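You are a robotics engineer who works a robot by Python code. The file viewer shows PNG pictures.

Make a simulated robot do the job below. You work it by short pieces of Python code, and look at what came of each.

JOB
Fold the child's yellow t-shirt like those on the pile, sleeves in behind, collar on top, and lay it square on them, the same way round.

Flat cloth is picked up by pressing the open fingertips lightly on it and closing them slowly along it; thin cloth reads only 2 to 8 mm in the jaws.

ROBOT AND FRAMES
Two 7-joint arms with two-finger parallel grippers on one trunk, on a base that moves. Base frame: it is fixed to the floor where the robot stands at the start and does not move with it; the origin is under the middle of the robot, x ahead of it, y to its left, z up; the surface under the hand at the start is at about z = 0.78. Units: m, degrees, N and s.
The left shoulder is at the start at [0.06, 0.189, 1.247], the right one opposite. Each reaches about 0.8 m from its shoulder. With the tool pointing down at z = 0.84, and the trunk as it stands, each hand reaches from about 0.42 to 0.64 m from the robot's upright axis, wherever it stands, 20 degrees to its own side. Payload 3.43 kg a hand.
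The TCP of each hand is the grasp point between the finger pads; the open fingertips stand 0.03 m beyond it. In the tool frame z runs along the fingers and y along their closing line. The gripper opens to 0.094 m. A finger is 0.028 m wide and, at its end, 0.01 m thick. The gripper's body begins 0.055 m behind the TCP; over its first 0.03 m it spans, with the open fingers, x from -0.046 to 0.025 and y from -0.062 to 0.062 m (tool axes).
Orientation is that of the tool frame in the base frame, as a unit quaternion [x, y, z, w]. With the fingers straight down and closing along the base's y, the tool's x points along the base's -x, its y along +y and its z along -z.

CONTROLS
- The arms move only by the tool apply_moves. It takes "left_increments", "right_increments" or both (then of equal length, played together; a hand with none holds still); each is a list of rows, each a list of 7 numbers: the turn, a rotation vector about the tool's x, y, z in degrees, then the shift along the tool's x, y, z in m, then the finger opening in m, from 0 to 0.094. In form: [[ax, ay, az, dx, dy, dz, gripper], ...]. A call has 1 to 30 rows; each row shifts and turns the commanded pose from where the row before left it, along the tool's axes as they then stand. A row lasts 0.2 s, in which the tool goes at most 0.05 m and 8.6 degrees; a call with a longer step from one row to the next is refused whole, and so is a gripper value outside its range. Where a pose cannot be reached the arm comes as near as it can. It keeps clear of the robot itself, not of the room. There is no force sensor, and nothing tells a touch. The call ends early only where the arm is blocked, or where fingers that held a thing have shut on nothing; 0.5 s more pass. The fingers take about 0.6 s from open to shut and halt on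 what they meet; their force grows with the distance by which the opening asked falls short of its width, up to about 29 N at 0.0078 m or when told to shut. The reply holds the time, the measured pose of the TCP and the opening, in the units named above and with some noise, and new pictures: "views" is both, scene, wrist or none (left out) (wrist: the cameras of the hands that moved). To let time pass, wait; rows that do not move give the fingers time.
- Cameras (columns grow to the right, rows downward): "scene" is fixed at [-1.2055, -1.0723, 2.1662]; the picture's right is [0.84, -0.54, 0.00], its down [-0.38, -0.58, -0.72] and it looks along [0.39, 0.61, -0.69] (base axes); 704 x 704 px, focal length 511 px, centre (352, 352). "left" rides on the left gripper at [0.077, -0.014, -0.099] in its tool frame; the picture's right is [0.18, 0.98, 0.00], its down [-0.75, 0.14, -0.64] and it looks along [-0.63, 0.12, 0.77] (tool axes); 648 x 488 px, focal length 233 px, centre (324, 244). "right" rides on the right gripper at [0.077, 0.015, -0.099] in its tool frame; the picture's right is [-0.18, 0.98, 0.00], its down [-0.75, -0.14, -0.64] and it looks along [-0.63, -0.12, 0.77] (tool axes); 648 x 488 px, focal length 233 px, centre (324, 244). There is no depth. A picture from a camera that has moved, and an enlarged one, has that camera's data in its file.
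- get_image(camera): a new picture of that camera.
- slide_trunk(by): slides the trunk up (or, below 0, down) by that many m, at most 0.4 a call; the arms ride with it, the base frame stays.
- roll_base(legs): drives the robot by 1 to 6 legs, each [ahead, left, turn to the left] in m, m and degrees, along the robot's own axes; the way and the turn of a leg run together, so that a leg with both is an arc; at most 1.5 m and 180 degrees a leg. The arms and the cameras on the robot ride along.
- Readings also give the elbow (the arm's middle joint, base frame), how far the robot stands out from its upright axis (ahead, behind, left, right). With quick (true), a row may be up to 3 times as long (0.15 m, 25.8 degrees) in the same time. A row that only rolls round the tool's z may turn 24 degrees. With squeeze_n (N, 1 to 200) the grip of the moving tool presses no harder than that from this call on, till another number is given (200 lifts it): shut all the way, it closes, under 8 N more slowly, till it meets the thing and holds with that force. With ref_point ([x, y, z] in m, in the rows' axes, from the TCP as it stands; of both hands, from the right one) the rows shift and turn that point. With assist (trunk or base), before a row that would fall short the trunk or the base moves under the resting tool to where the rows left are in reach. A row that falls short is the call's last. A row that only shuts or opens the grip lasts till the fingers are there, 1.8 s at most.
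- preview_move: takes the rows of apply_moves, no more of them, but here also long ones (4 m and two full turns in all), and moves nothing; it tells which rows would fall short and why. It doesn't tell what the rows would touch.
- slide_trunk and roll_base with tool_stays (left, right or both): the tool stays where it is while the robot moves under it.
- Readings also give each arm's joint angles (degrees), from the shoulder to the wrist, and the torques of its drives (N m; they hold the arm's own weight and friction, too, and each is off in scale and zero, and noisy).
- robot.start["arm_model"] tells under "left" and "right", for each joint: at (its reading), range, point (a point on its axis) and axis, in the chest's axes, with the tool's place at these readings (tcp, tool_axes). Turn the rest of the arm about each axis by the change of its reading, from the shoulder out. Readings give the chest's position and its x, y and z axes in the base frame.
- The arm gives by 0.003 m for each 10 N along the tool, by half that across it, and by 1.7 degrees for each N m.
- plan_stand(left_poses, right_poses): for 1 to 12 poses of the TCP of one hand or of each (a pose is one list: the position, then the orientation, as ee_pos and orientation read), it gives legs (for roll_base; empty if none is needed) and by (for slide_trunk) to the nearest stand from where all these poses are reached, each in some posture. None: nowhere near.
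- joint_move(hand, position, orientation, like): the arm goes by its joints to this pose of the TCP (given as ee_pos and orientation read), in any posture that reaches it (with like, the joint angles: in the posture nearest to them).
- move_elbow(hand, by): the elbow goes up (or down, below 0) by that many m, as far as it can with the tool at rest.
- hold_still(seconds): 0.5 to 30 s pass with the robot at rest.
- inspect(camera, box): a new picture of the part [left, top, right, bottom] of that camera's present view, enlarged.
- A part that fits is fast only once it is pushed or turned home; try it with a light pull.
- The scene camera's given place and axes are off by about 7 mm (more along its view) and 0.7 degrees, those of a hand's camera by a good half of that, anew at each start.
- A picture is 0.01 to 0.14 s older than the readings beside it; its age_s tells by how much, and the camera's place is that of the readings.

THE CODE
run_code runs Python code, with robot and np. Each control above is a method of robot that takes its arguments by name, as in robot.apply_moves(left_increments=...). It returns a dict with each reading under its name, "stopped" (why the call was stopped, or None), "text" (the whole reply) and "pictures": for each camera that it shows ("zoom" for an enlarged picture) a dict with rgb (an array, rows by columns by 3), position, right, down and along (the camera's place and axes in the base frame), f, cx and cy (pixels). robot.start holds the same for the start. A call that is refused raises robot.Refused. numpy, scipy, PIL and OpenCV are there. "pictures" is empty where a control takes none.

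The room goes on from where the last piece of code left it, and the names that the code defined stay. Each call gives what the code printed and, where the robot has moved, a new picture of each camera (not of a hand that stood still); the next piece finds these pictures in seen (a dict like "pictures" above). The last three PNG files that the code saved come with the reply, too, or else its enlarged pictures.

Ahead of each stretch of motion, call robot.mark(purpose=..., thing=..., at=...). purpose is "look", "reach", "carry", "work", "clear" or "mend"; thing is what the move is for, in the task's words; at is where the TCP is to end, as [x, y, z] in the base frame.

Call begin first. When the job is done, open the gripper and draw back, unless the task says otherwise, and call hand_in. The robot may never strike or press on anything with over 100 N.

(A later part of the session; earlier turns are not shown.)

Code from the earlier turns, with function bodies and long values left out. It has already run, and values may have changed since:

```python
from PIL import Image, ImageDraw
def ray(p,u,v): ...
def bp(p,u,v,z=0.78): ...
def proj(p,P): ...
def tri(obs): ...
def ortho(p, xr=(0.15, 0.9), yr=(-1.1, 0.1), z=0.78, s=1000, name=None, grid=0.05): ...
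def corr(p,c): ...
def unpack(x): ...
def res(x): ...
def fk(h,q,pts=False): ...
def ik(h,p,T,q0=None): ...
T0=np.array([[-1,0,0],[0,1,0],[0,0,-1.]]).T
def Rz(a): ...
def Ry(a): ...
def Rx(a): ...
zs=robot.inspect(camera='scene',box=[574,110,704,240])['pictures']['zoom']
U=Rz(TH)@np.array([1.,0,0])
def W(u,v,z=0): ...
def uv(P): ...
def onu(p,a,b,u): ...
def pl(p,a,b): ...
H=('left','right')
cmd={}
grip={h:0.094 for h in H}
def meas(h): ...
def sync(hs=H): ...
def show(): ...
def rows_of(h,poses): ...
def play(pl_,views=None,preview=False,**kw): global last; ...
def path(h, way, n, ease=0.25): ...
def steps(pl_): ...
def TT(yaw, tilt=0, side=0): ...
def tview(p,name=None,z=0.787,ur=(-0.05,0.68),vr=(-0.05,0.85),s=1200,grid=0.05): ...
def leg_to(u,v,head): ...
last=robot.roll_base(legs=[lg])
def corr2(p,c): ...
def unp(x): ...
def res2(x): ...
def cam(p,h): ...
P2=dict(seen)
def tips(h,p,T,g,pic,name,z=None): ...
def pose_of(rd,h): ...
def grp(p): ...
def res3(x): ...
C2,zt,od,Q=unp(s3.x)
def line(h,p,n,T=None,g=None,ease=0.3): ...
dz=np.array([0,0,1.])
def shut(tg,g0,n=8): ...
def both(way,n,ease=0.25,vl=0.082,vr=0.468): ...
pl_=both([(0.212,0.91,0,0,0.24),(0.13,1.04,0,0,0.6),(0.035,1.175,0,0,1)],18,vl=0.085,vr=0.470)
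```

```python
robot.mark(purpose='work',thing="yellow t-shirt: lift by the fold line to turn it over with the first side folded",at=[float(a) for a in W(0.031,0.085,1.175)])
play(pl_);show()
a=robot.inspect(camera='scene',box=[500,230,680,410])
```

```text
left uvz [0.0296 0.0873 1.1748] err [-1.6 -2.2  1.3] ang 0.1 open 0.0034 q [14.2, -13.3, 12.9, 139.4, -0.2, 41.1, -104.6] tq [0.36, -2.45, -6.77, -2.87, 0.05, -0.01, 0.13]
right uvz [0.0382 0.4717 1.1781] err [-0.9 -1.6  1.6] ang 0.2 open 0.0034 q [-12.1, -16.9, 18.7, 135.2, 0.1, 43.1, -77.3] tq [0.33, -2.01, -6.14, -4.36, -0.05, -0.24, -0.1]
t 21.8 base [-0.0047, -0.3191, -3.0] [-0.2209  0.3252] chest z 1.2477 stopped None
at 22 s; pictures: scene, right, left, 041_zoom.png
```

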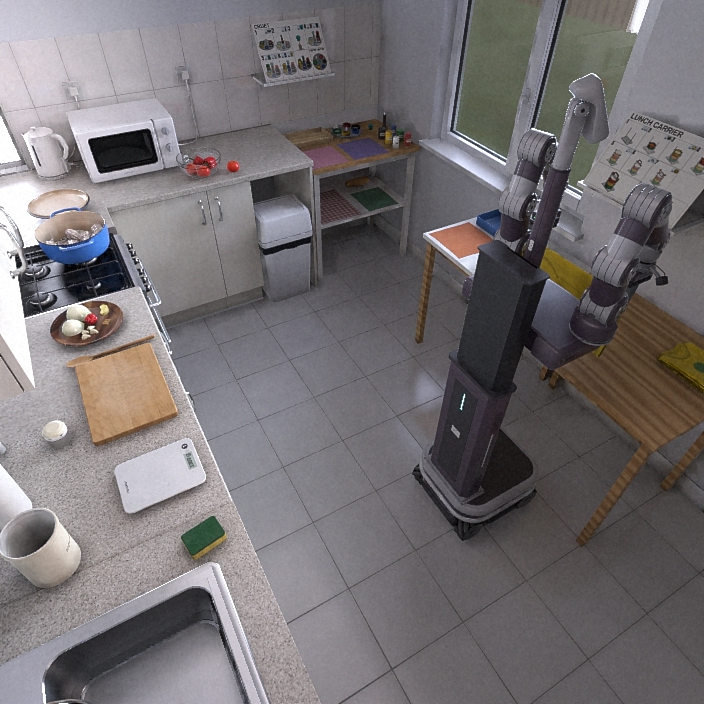

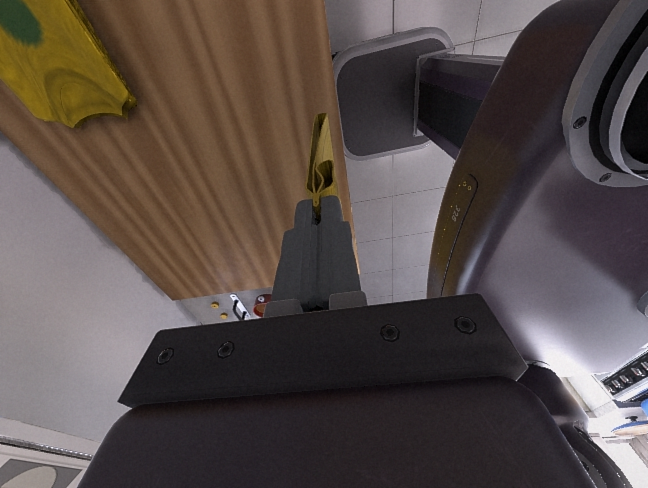

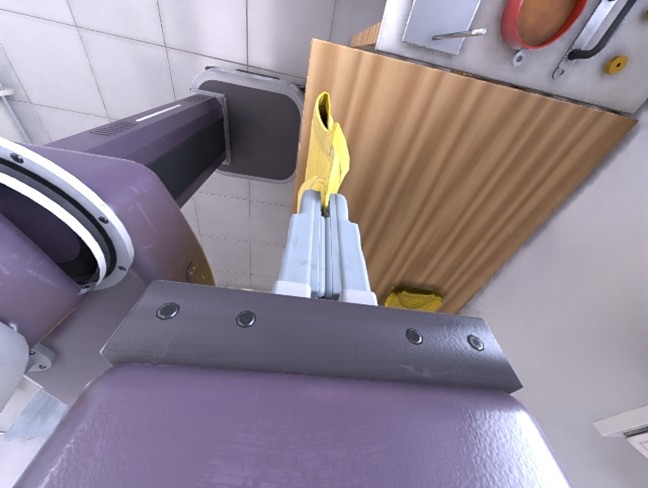

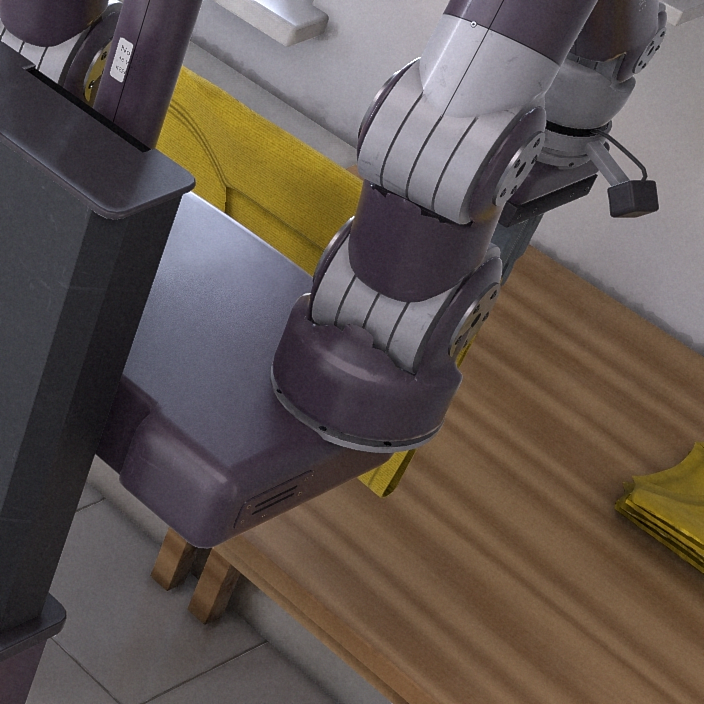

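```python
P3=dict(seen)
a=robot.inspect(camera='right',box=[240,100,400,220]);a=robot.inspect(camera='left',box=[240,80,420,215])
y6=robot.inspect(camera='right',box=[0,0,180,135])['pictures']['zoom']
```

```text
at 23 s; pictures: 043_zoom.png, 044_zoom.png, 045_zoom.png
```

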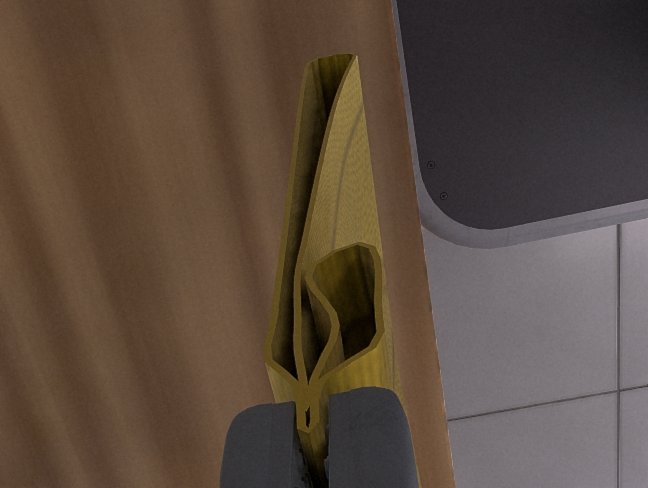

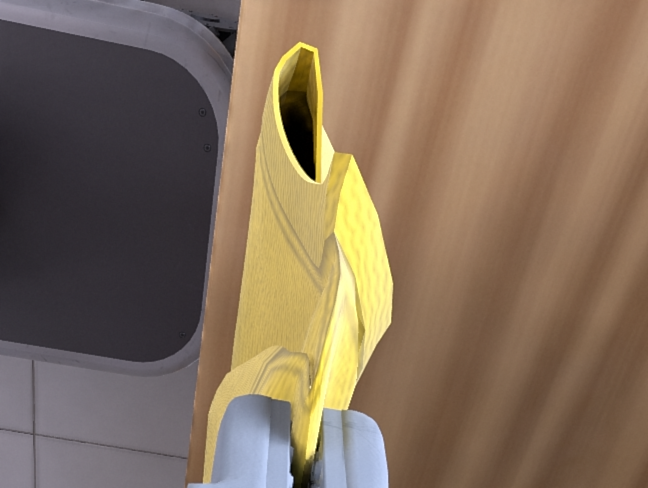

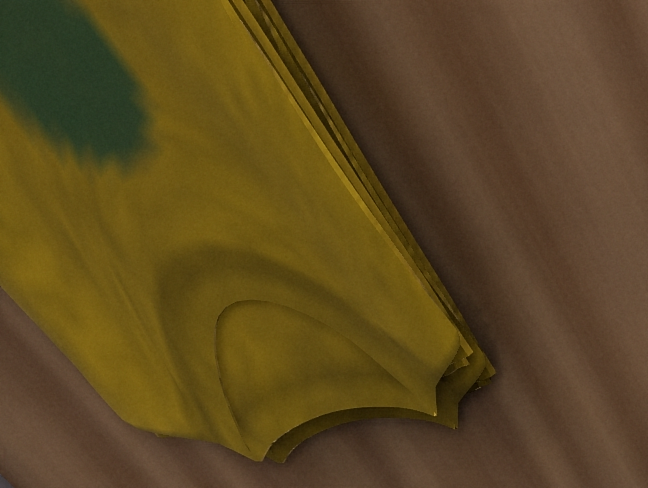

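```python
for cz in(1.247,1.17):
  for tilt in(0,-10,-20,-30):
    ok=[]
    for x in np.arange(0.40,0.66,0.01):
        q_,e=ik('left',np.array([x,0.24,0.822-cz]),Ry(-tilt)@Rz(-90)@T0,[0,70,10,70,0,30,-90])
        if e<1.0:ok.append(round(float(x),2))
    print(cz,tilt,ok[-1:])
pl_=both([(0.06,1.125,0,0,0.13),(0.24,0.99,0,0,0.58),(0.385,0.825,0,0,1)],22,vl=0.085,vr=0.470)
play(pl_,preview=True)
```

```text
1.247 0 [0.6]
1.247 -10 [0.54]
1.247 -20 [0.48]
1.247 -30 [0.41]
1.17 0 [0.61]
1.17 -10 [0.54]
1.17 -20 [0.47]
1.17 -30 [0.4]
22 rows: every row is in reach
at 23 s; pictures: scene
```

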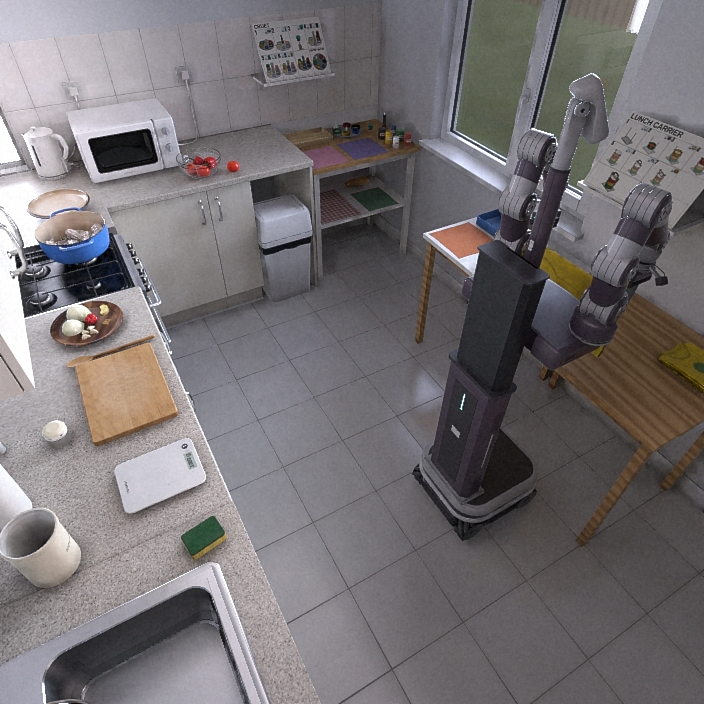

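```python
robot.mark(purpose='work',thing="yellow t-shirt: lay it face down with the first side folded onto its back",at=[float(a) for a in W(0.40,0.085,0.825)])
play(both([(0.064,1.135,0,0,0.25),(0.17,1.02,0,0,1)],9,vl=0.085,vr=0.470))
def roll(legs,**kw):
    global last
    before={h:meas(h) for h in H};last=robot.roll_base(legs=legs,**kw)
    sync()
    if last['stopped']:print('STOPPED',last['text'])
roll([[0.08,0,0]]);show()
a=robot.inspect(camera='scene',box=[500,230,680,410])
```

```text
left uvz [0.244  0.086  1.0198] err [0. 0. 0.] ang 0.0 open 0.0034 q [8.3, 27.1, 20.0, 114.3, -0.6, 18.6, -98.4] tq [0.91, -8.37, -8.88, -1.25, 0.14, -0.01, 0.09]
right uvz [0.2529 0.4707 1.0227] err [0. 0. 0.] ang 0.0 open 0.0034 q [-7.0, 23.7, 25.7, 109.9, 0.6, 20.7, -83.1] tq [0.02, -11.87, -8.85, -3.01, -0.13, -0.22, -0.04]
t 27.3 base [0.0737, -0.3306, -3.1] [-0.1419  0.3313] chest z 1.2472 stopped None
at 27 s; pictures: scene, right, left, 050_zoom.png
```

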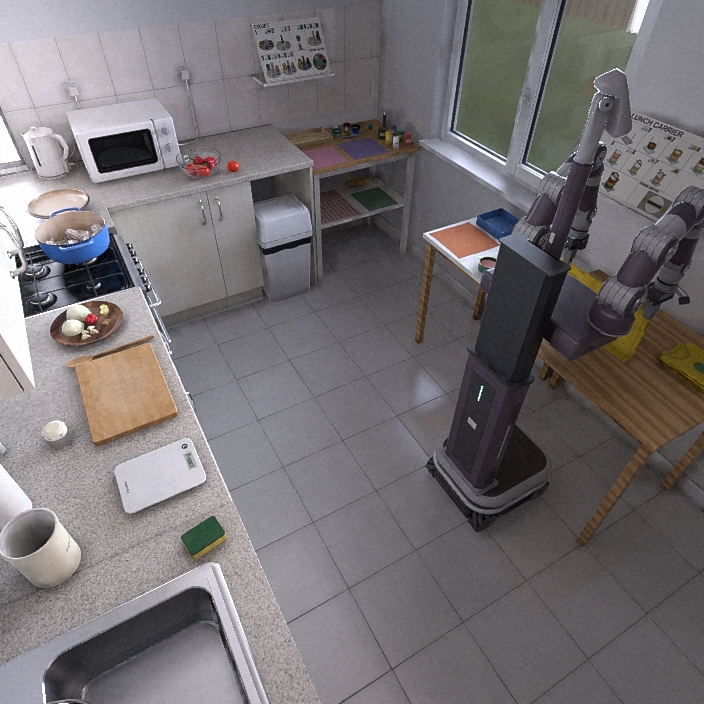

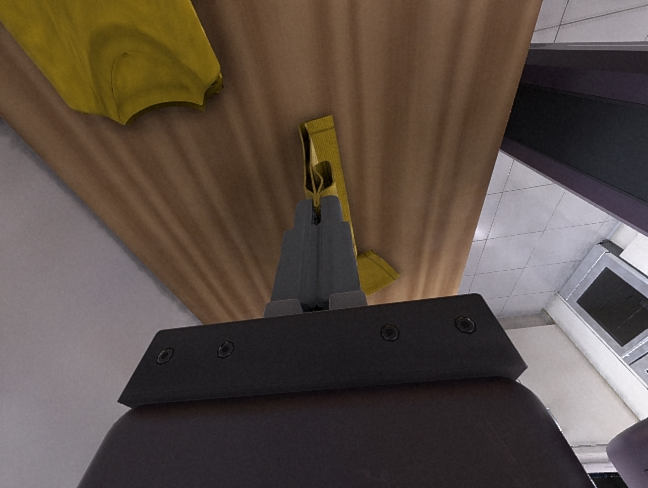

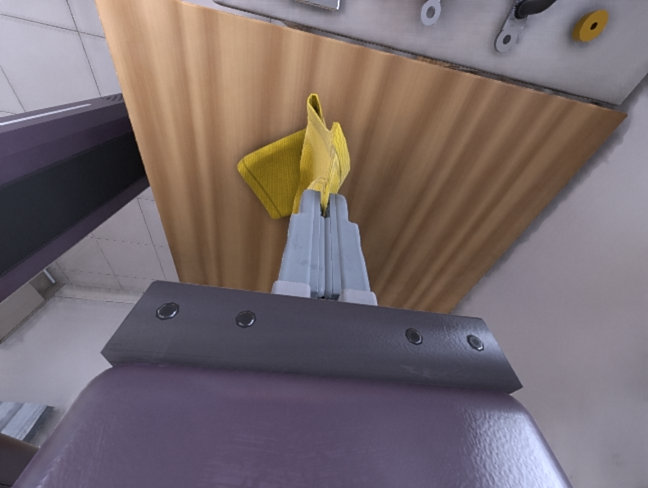

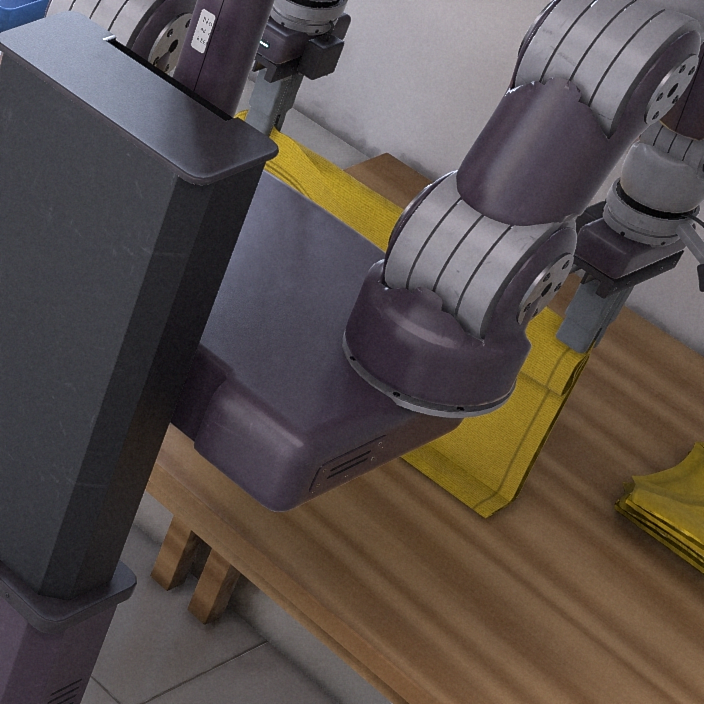

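```python
P4=dict(seen)
print('hem corner',uv(bp(cam(P4['right'],'right'),332,114,0.785)),'bend',uv(bp(cam(P4['right'],'right'),303,123,0.785)))
print('cuff',uv(bp(cam(P4['left'],'left'),237,165,0.785)),uv(bp(cam(P4['left'],'left'),272,219,0.785)),uv(bp(cam(P4['right'],'right'),401,274,0.785)),uv(bp(cam(P4['right'],'right'),370,250,0.785)))
tview(cam(P4['right'],'right'),'o1.png',ur=(0.27,0.58),vr=(0.48,0.80),s=2200,z=0.82,grid=0.02)
a=robot.inspect(camera='left',box=[220,80,420,230])
a['pictures']['zoom'] and Image.fromarray(a['pictures']['zoom']['rgb']).save('o2.png')
```

```text
hem corner [0.232  0.4838 0.785 ] bend [0.2709 0.4806 0.785 ]
cuff [0.1274 0.1622 0.785 ] [0.1826 0.2473 0.785 ] [0.1366 0.1595 0.785 ] [0.1974 0.2408 0.785 ]
at 29 s; pictures: o1.png, o2.png
```

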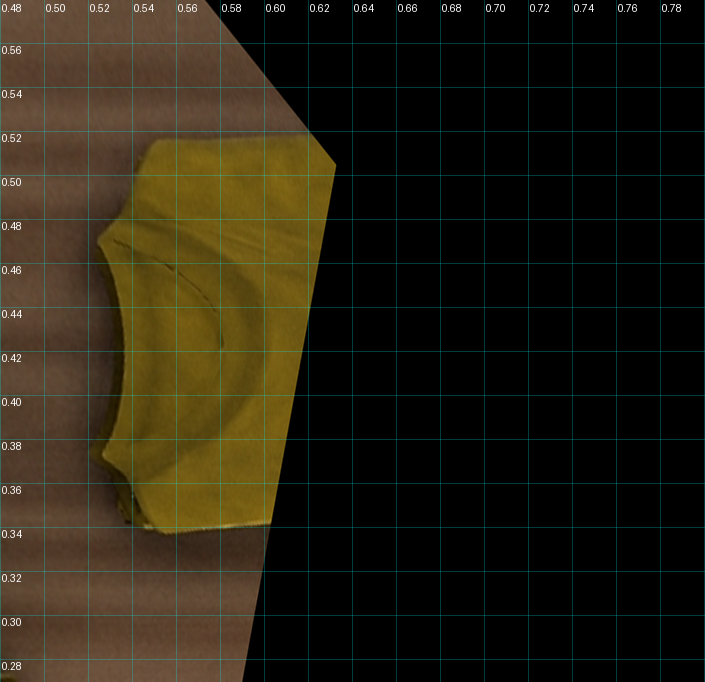

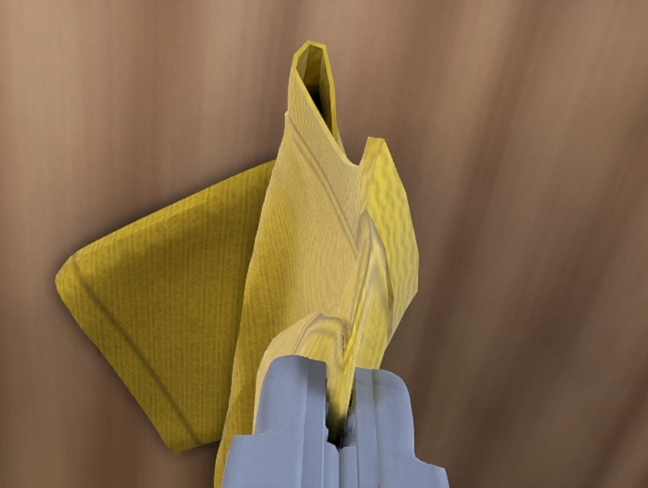

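```python
def crop(p,box,k,name):
    I=Image.fromarray(p['rgb']).crop(box);I.resize((I.width*k,I.height*k),Image.LANCZOS).save(name)
crop(P3['left'],(548,388,648,488),7,'o1.png');crop(P3['right'],(0,388,130,488),6,'o2.png');crop(P2['scene'],(574,110,704,250),6,'o3.png')
```

```text
at 29 s; pictures: o1.png, o2.png, o3.png
```

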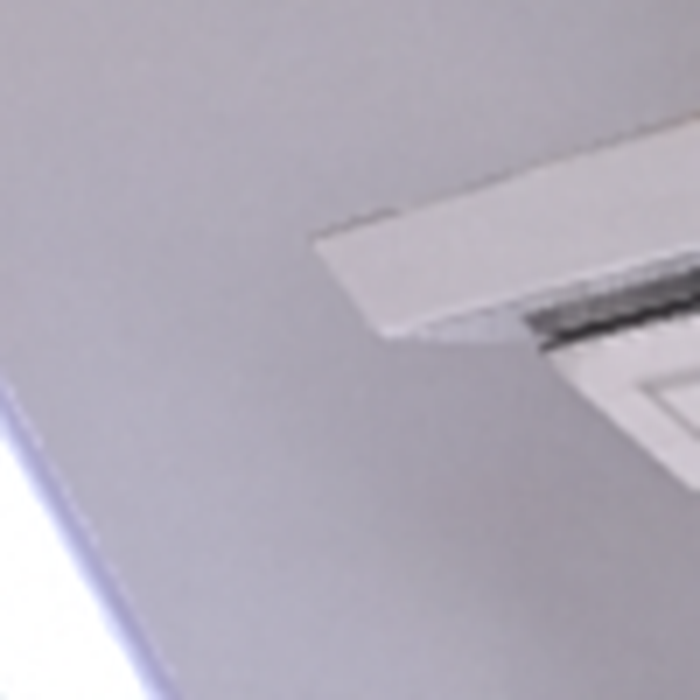

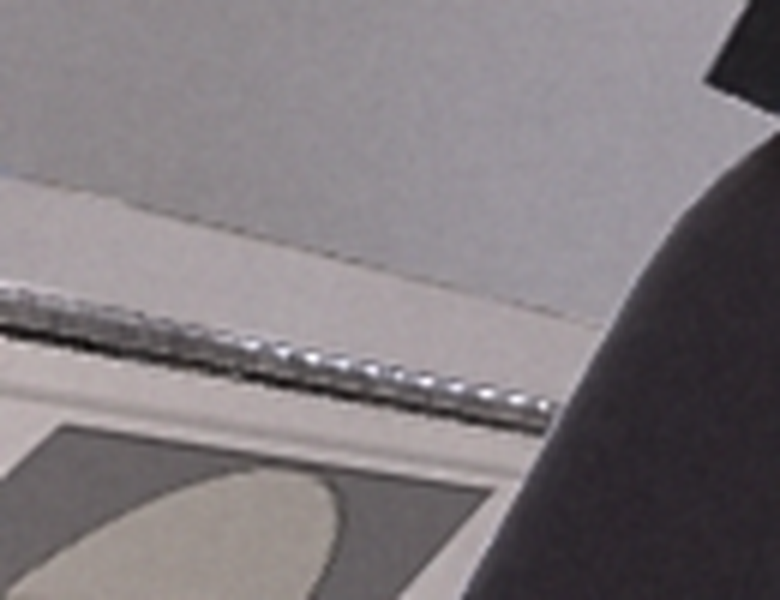

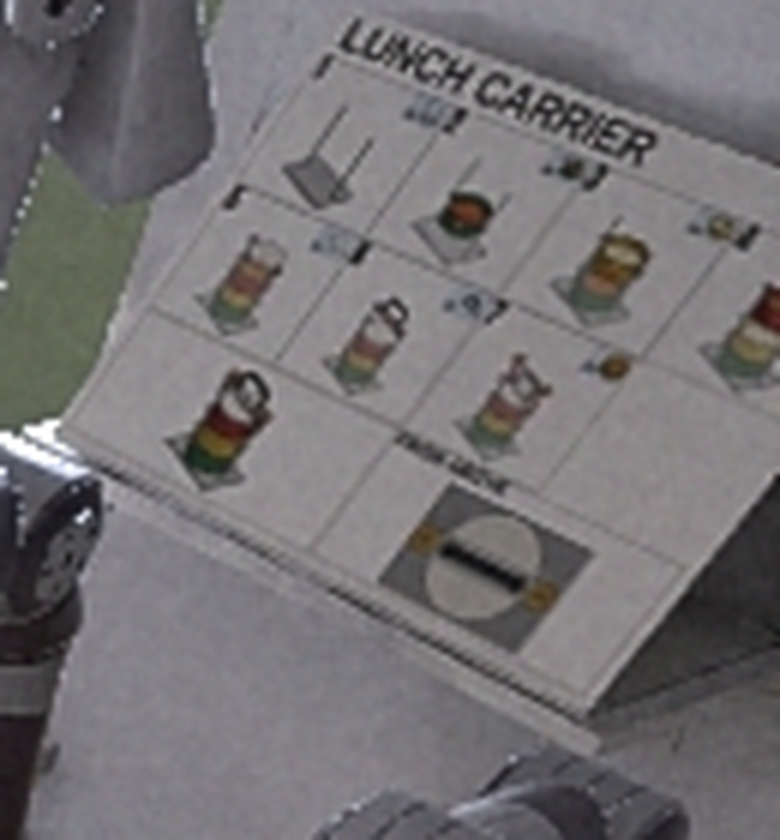

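```python
zsS=corr2(zs,C2['s']);l3=cam(P3['left'],'left');r3=cam(P3['right'],'right')
for nme,ob in dict(shelf_low=[(zsS,538,684),(l3,548+312/7,388+240/7)],board=[(zsS,528,643),(l3,548+545/7,388+352/7)],pic=[(zsS,470,590),(r3,62/6,388+427/6)],pic2=[(zsS,340,525),(r3,492/6,388+488/6)]).items():
    X,e=tri(ob);print(nme,uv(X),e)
```

```text
shelf_low [0.4519 0.3246 1.185 ] [np.float64(0.0035047346784801404), np.float64(0.003504734678479876)]
board [0.4566 0.3039 1.2048] [np.float64(0.0026700902365379936), np.float64(0.0026700902365380005)]
pic [0.4627 0.2479 1.2176] [np.float64(0.00063421721097257), np.float64(0.0006342172109723062)]
pic2 [0.4669 0.1415 1.2144] [np.float64(0.0006439101862106503), np.float64(0.0006439101862104537)]
at 29 s; pictures: none, as the robot has not moved
```

```python
pl_=both([(0.365,0.922,0,0,0.52),(0.464,0.824,0,0,1)],13,vl=0.084,vr=0.469)
steps(pl_);play(pl_,preview=True)
```

```text
left max turn 0.1 max step 0.028
right max turn 0.0 max step 0.028
13 rows: every row is in reach
at 29 s; pictures: scene
```

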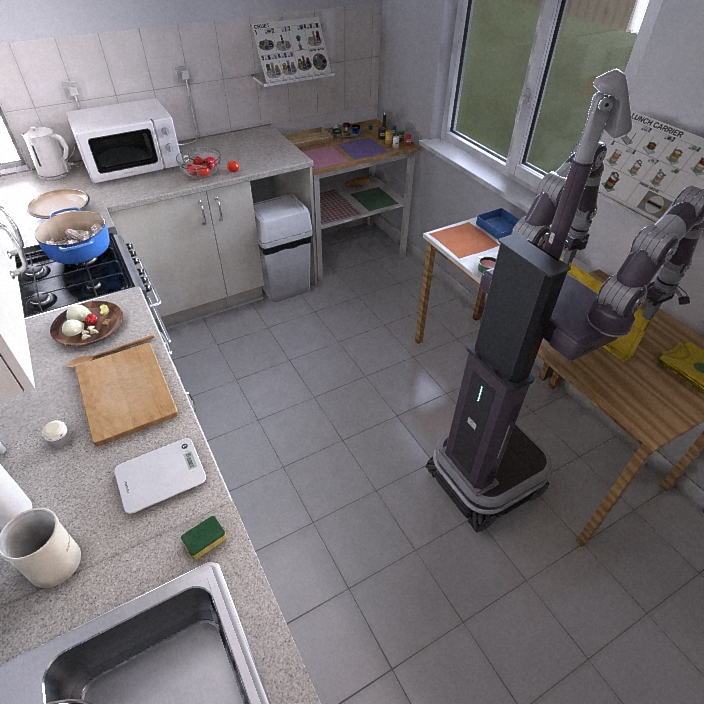

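```python
play(pl_);show()
a=robot.inspect(camera='scene',box=[560,270,704,414])
```

```text
left uvz [0.4608 0.0846 0.8231] err [ 0.8 -0.6  0.6] ang 0.3 open 0.0034 q [4.9, 100.0, -4.3, 32.2, -0.1, 51.7, -95.5] tq [0.55, -12.8, -12.44, -3.36, 0.09, 0.13, 0.13]
right uvz [0.4685 0.4687 0.8248] err [ 0.6  0.2 -0.7] ang 0.0 open 0.0034 q [-4.2, 101.4, -3.4, 27.3, 0.0, 54.6, -85.1] tq [0.46, -19.43, -11.67, -4.58, -0.05, -0.25, -0.08]
t 32.7 base [0.0735, -0.3305, -3.1] [-0.1421  0.3312] chest z 1.2472 stopped None
at 33 s; pictures: scene, right, left, 056_zoom.png
```

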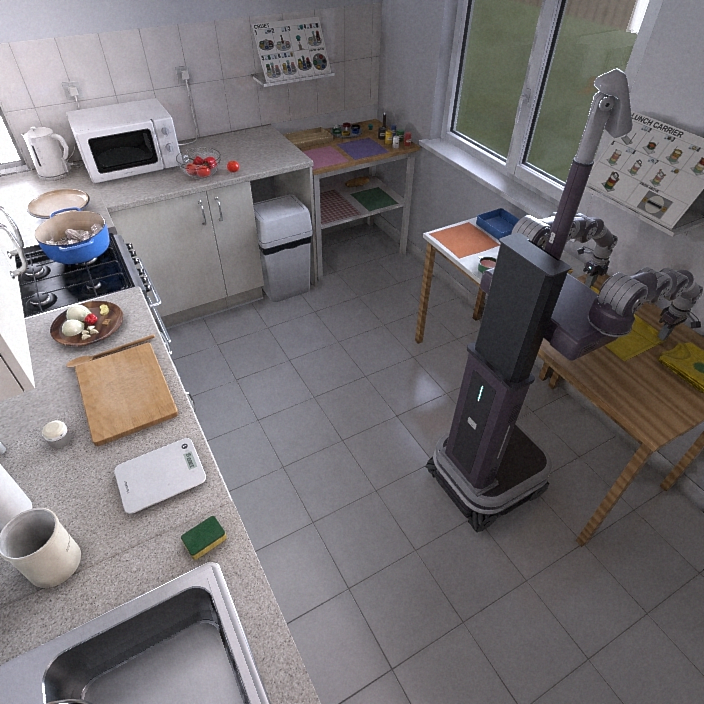

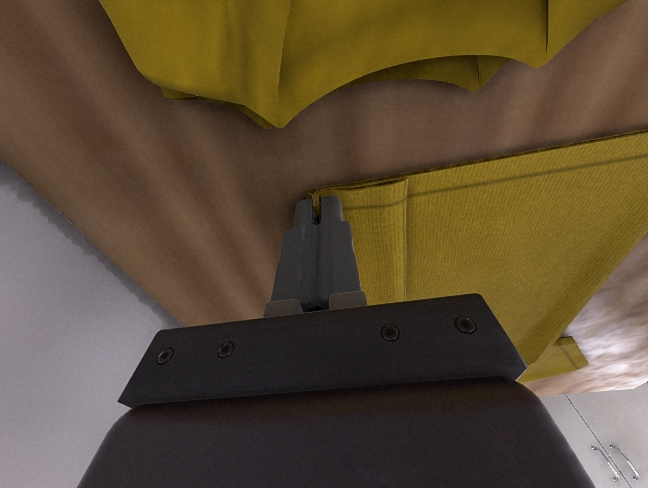

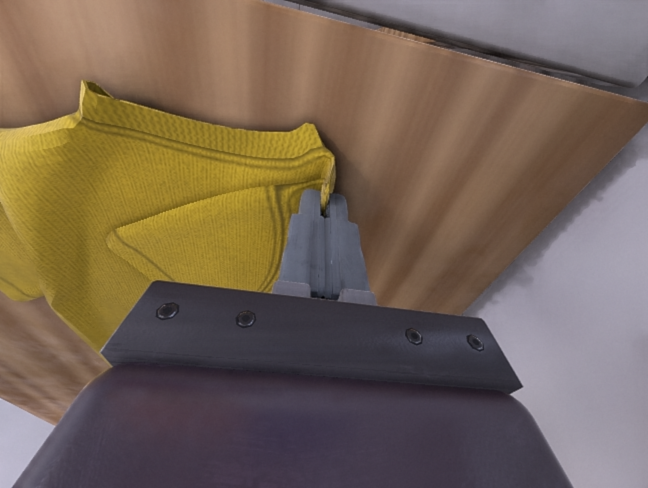

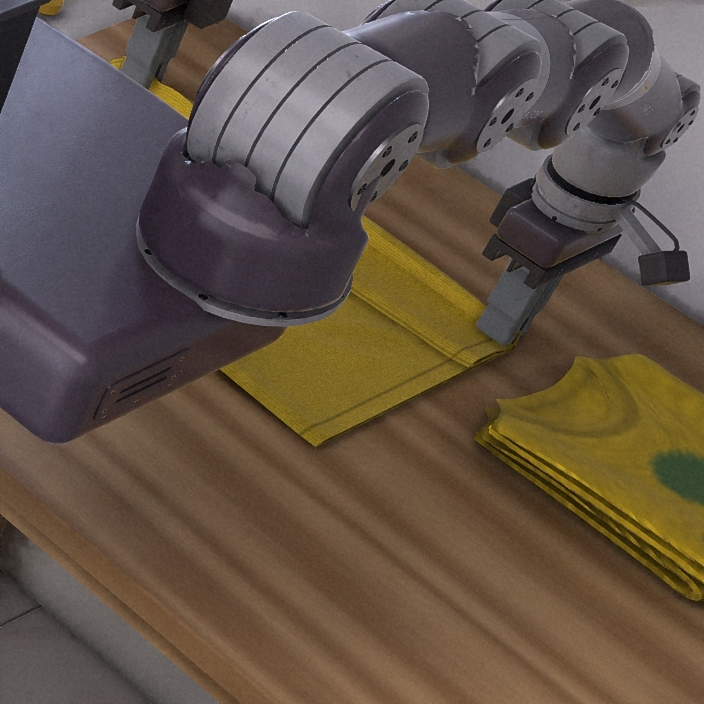

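```python
robot.mark(purpose='clear',thing="yellow t-shirt, first fold",at=[float(a) for a in W(0.45,0.084,0.86)])
rel={h:[(cmd[h][0]+0.002*dz,cmd[h][1],0.02),(cmd[h][0]+0.008*dz,cmd[h][1],0.03),(cmd[h][0]+0.022*dz-0.002*U,cmd[h][1],0.036)] for h in H}
keep=dict(cmd),dict(grip)
for h in H:cmd[h]=rel[h][-1][:2];grip[h]=0.036
go={'left':path('left',[(W(0.43,0.09,0.885),TT(-90),0.036,0.2),(W(0.31,0.125,0.96),TT(-90,3),0.036,0.62),(W(0.19,0.165,0.96),TT(-90,5),0.036,1)],10,ease=0.2),
    'right':path('right',[(W(0.44,0.469,0.885),TT(90),0.036,0.2),(W(0.345,0.469,0.96),TT(90,3),0.036,0.62),(W(0.26,0.469,0.96),TT(90,5),0.036,1)],10,ease=0.2)}
cmd.update(keep[0]);grip.update(keep[1])
pl_={h:rel[h]+go[h] for h in H};steps(pl_)
play(pl_);show()
```

```text
left max turn 0.8 max step 0.045
right max turn 0.8 max step 0.037
left uvz [0.1905 0.1655 0.9598] err [ 0.4 -0.6 -0.2] ang 0.2 open 0.0365 q [-6.7, 26.9, 34.9, 119.2, 5.4, -6.1, -89.2] tq [0.6, -7.31, -7.94, -0.18, 0.04, -0.02, 0.15]
right uvz [0.2602 0.4691 0.96  ] err [ 0.2 -0.1  0. ] ang 0.3 open 0.0365 q [-7.6, 36.5, 23.6, 110.9, -8.1, 4.3, -73.8] tq [0.18, -12.55, -8.63, -2.23, 0.02, -0.28, -0.02]
t 36.5 base [0.0735, -0.3305, -3.1] [-0.1421  0.3312] chest z 1.2497 stopped None
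at 37 s; pictures: scene, right, left
```

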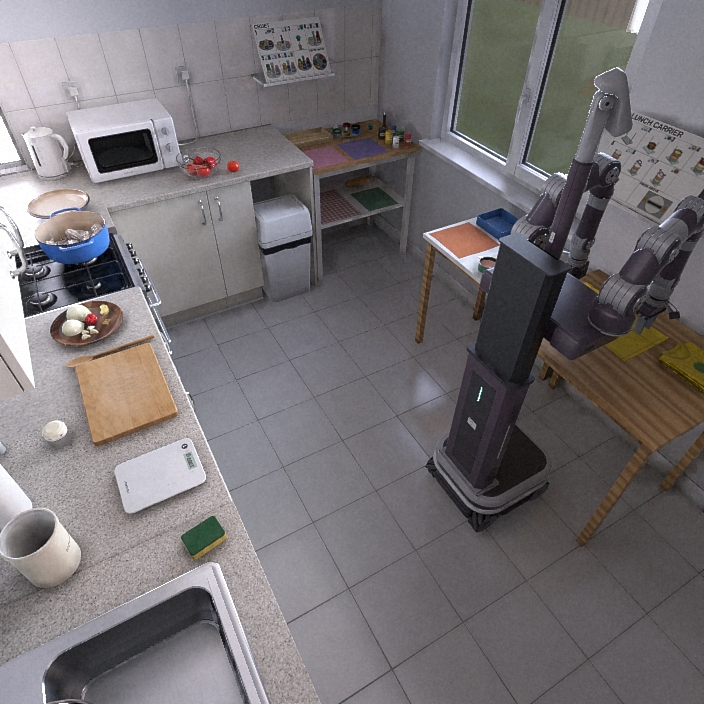

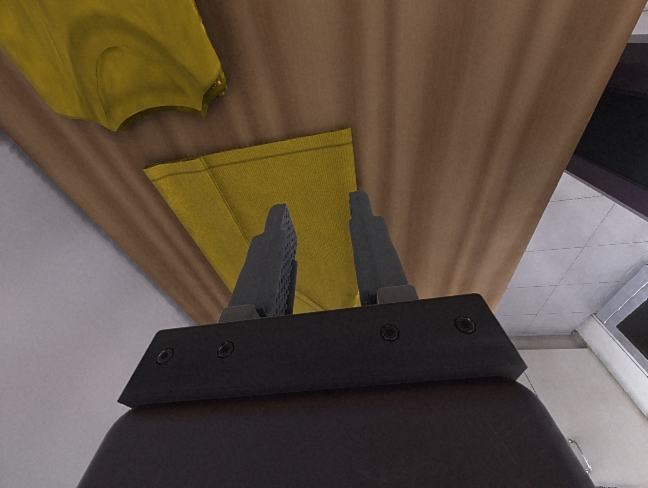

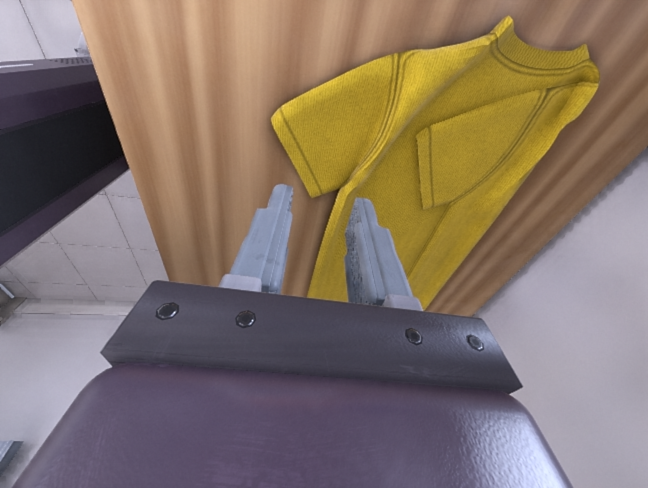

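```python
P5=dict(seen)
x1=robot.inspect(camera='left',box=[250,0,630,286])['pictures']['zoom']
x2=robot.inspect(camera='right',box=[120,100,400,311])['pictures']['zoom']
kw=dict(ur=(0.1,0.53),vr=(0.0,0.53),s=1800,z=0.786,grid=0.02)
tview(cam(x1,'left'),'o1.png',**kw);tview(cam(x2,'right'),'o2.png',**kw);Image.fromarray(x1['rgb']).resize((1296,976),Image.LANCZOS).save('o3.png')
```

```text
at 37 s; pictures: o1.png, o2.png, o3.png
```

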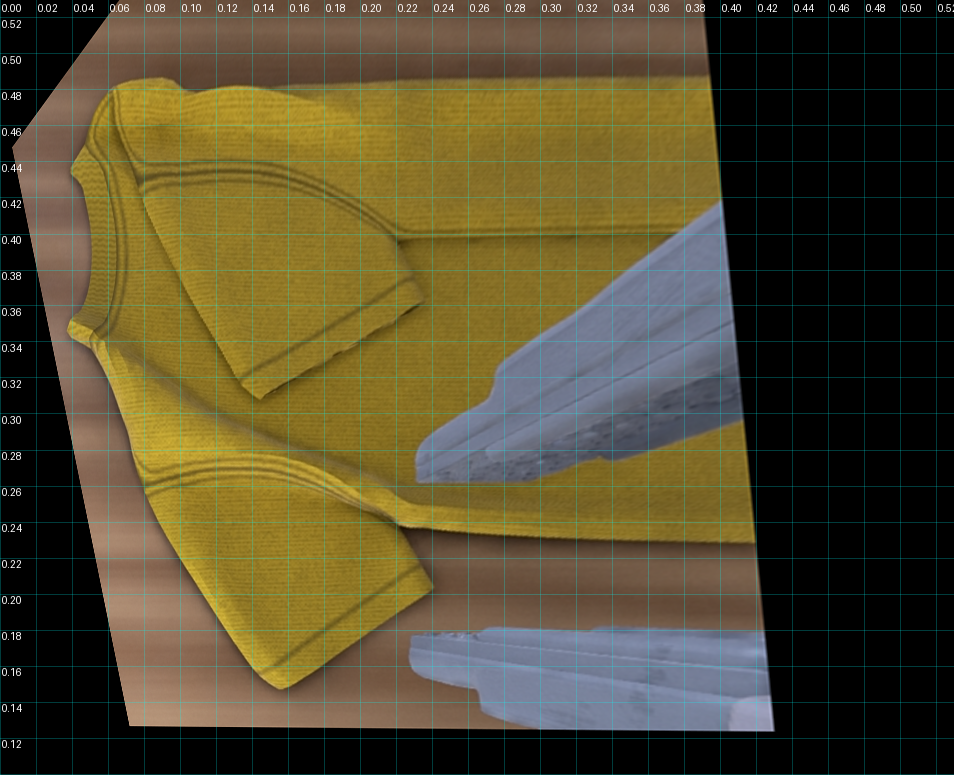

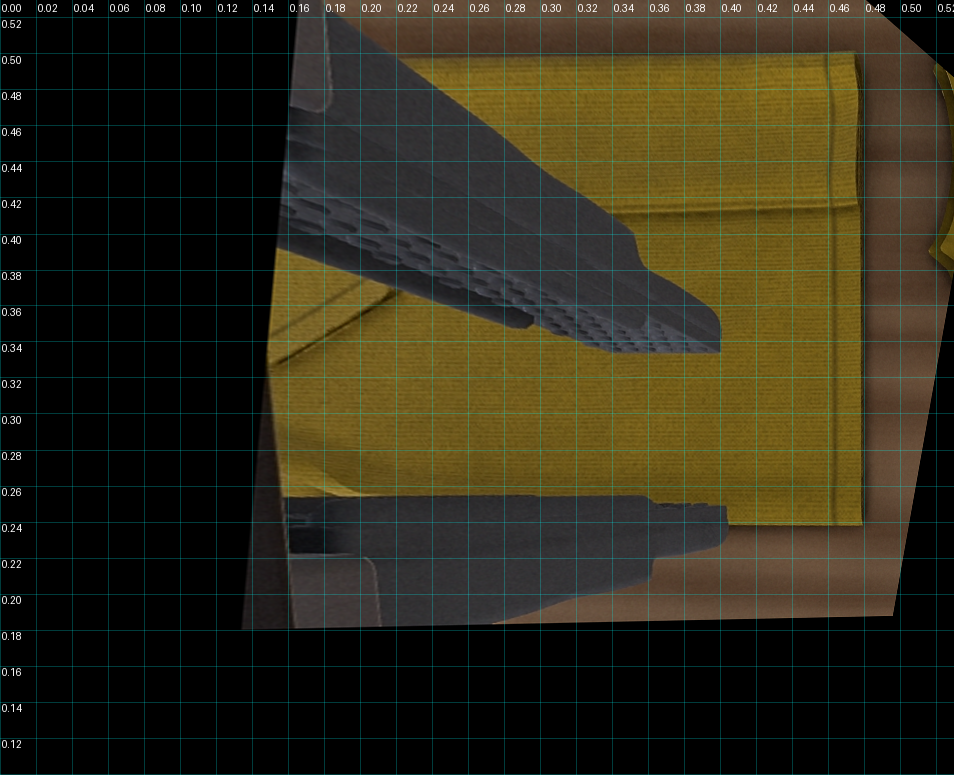

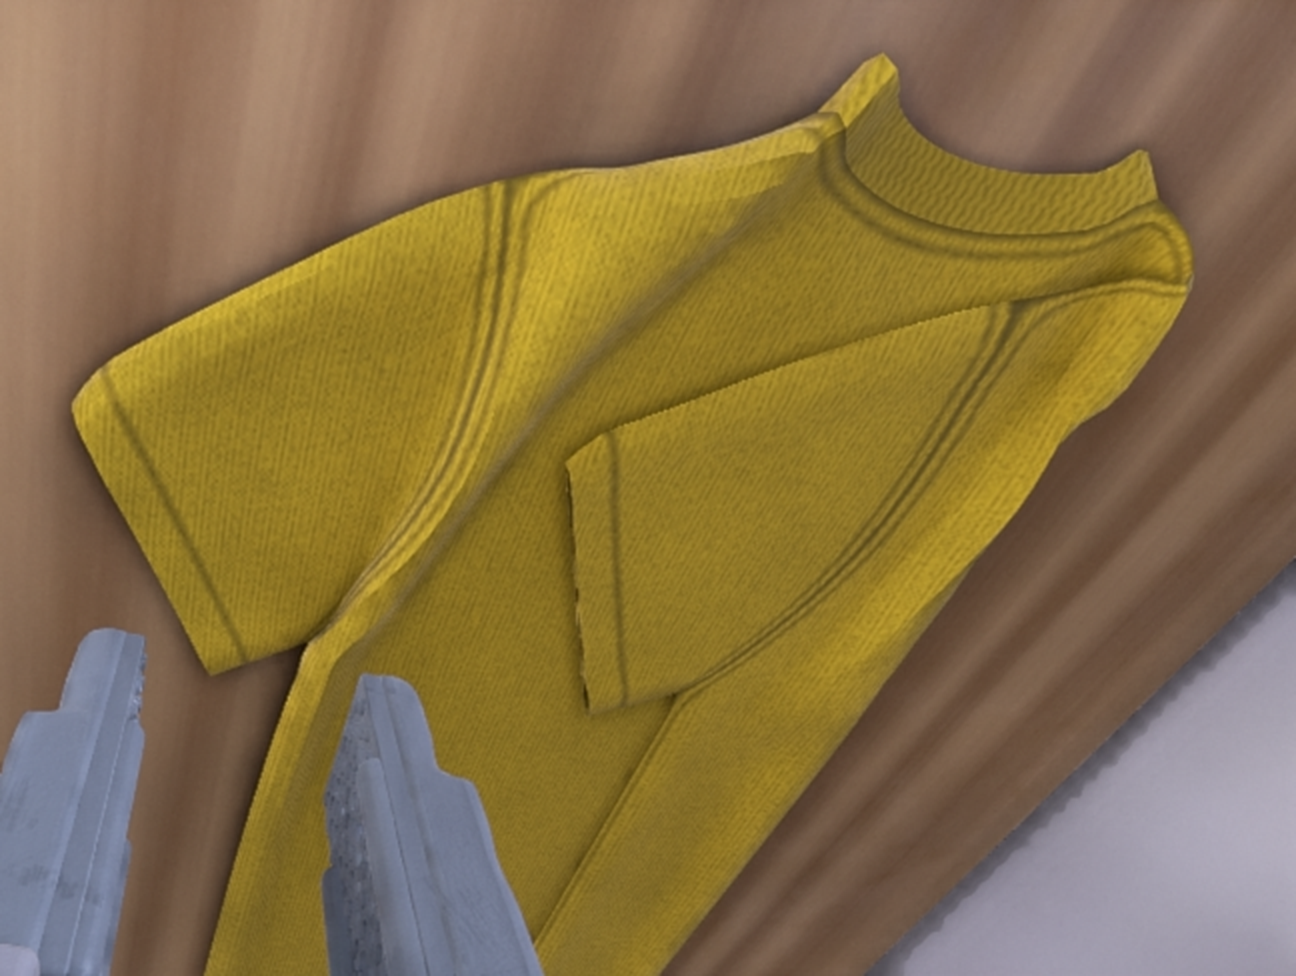

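```python
def tipto(u,v,z,T):
    # TCP position that puts the point between the fingertips at (u,v), TCP-equivalent height z for an upright hand
    return W(u,v,z-0.03)-0.03*T[:,2]
robot.mark(purpose='reach',thing="yellow t-shirt, open cuff and hem corner",at=[float(a) for a in W(0.155,0.158,0.81)])
TL,TR=TT(-90,5),TT(90,5)
pl_={'left':path('left',[(tipto(0.160,0.159,0.87,TL),TL,0.032,0.65),(tipto(0.158,0.158,0.826,TL),TL,0.032,1)],7),
     'right':path('right',[(tipto(0.248,0.462,0.87,TR),TR,0.032,0.65),(tipto(0.247,0.461,0.828,TR),TR,0.032,1)],7)}
play(pl_);show()
```

```text
left uvz [0.1554 0.1587 0.8253] err [ 0.  -0.7 -0.6] ang 0.2 open 0.0335 q [-5.9, 53.2, 41.2, 105.7, 1.1, -25.1, -85.7] tq [0.48, -8.37, -5.9, 1.41, 0.15, -0.09, 0.12]
right uvz [0.2441 0.461  0.8274] err [-0.3  0.1 -0.5] ang 0.5 open 0.0335 q [-9.5, 39.5, 65.0, 68.8, -22.1, 2.2, -57.8] tq [0.41, -12.69, -7.98, -2.28, -0.07, -0.32, -0.07]
t 38.4 base [0.0735, -0.3305, -3.1] [-0.1421  0.3312] chest z 1.2476 stopped None
at 38 s; pictures: scene, right, left
```

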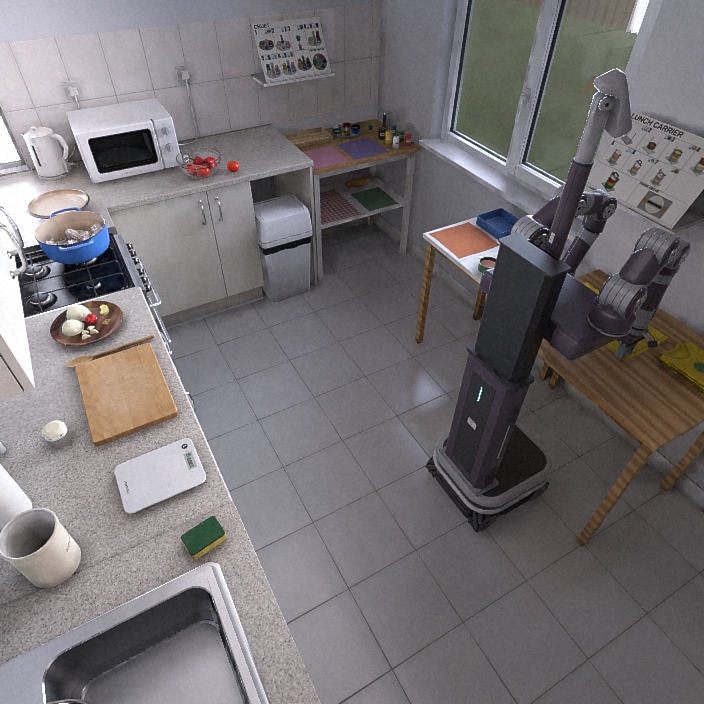

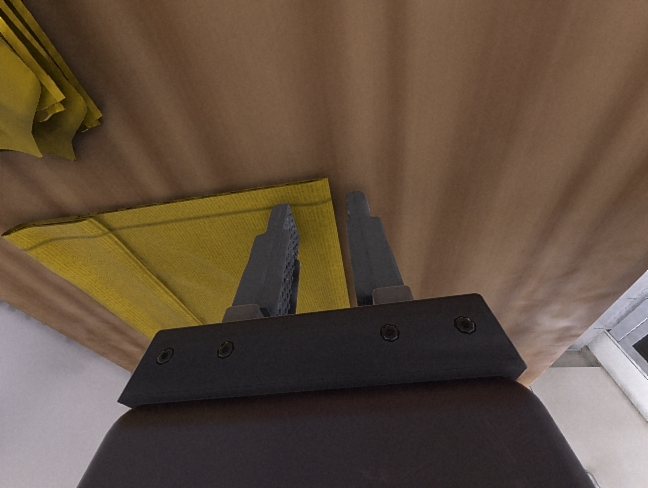

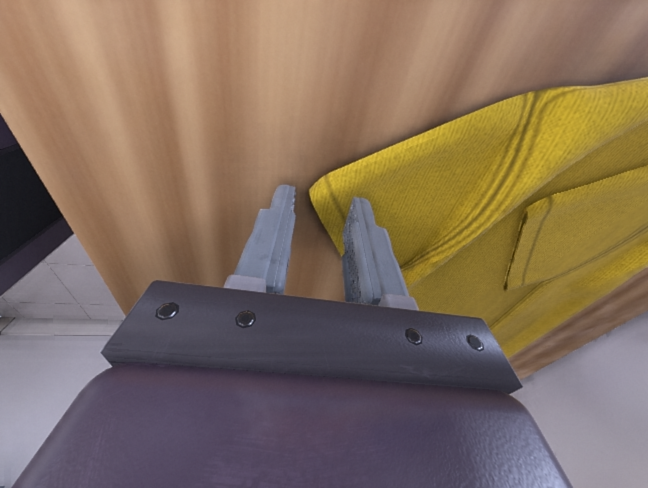

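```python
P6=dict(seen)
print('cuff tip',uv(bp(cam(P6['left'],'left'),308,190,0.783)))
print('hem corner',uv(bp(cam(P6['right'],'right'),329,178,0.787)),uv(bp(cam(P6['right'],'right'),350,306,0.787)),'flap edge',uv(bp(cam(P6['right'],'right'),91,216,0.793)),'fold',uv(bp(cam(P6['right'],'right'),2,235,0.791)))
```

```text
cuff tip [0.1488 0.1558 0.783 ]
hem corner [0.2383 0.4779 0.787 ] [0.2405 0.3432 0.787 ] flap edge [0.4123 0.4788 0.793 ] fold [0.5089 0.4728 0.791 ]
at 38 s; pictures: none, as the robot has not moved
```

```python
pl_={'left':line('left',tipto(0.160,0.157,0.8075,TL),3),'right':line('right',tipto(0.247,0.461,0.8105,TR),3)}
play(pl_);show()
def shut_to(dirs,n=9,g1=0.0):
    out={}
    for h,d in dirs.items():
        g0=grip[h];gs=np.linspace(g0,g1,n+1)[1:]
        out[h]=[(cmd[h][0]+np.asarray(d)*(i+1)/n,cmd[h][1],float(g)) for i,g in enumerate(gs)]
        out[h].append(out[h][-1])
    return out
play(shut_to({h:0.012*U for h in H},8));show()
a=robot.inspect(camera='right',box=[240,150,420,270]);a=robot.inspect(camera='left',box=[230,130,410,250])
```

```text
left uvz [0.1567 0.1578 0.8117] err [-0.8 -0.8  4.3] ang 0.3 open 0.0331 q [-5.5, 56.3, 40.9, 102.6, 1.0, -24.4, -85.9] tq [-0.61, -5.28, -3.85, 0.69, 0.09, 0.06, 0.16]
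right uvz [0.2442 0.4616 0.8129] err [-0.2 -0.5  2.5] ang 0.5 open 0.0335 q [-9.5, 42.8, 65.5, 65.0, -22.5, 2.3, -57.4] tq [-0.31, -9.37, -6.04, -1.86, 0.02, -0.47, -0.04]
t 39.2 base [0.0735, -0.3305, -3.1] [-0.1421  0.3312] chest z 1.2483 stopped None
left uvz [0.1685 0.1578 0.8111] err [-0.9 -0.7  3.7] ang 0.4 open 0.0025 q [-5.0, 56.4, 40.0, 101.4, 0.3, -23.0, -85.6] tq [0.65, -7.28, -5.74, 0.19, 0.27, -0.26, 0.1]
right uvz [0.2554 0.461  0.813 ] err [-1.   0.1  2.6] ang 0.3 open 0.0031 q [-9.2, 45.7, 60.4, 66.9, -21.8, 2.5, -58.6] tq [0.06, -10.48, -7.51, -2.85, 0.03, -0.55, -0.13]
t 41.3 base [0.0735, -0.3305, -3.1] [-0.1421  0.3312] chest z 1.2477 stopped None
at 41 s; pictures: scene, right, left, 066_zoom.png, 067_zoom.png
```

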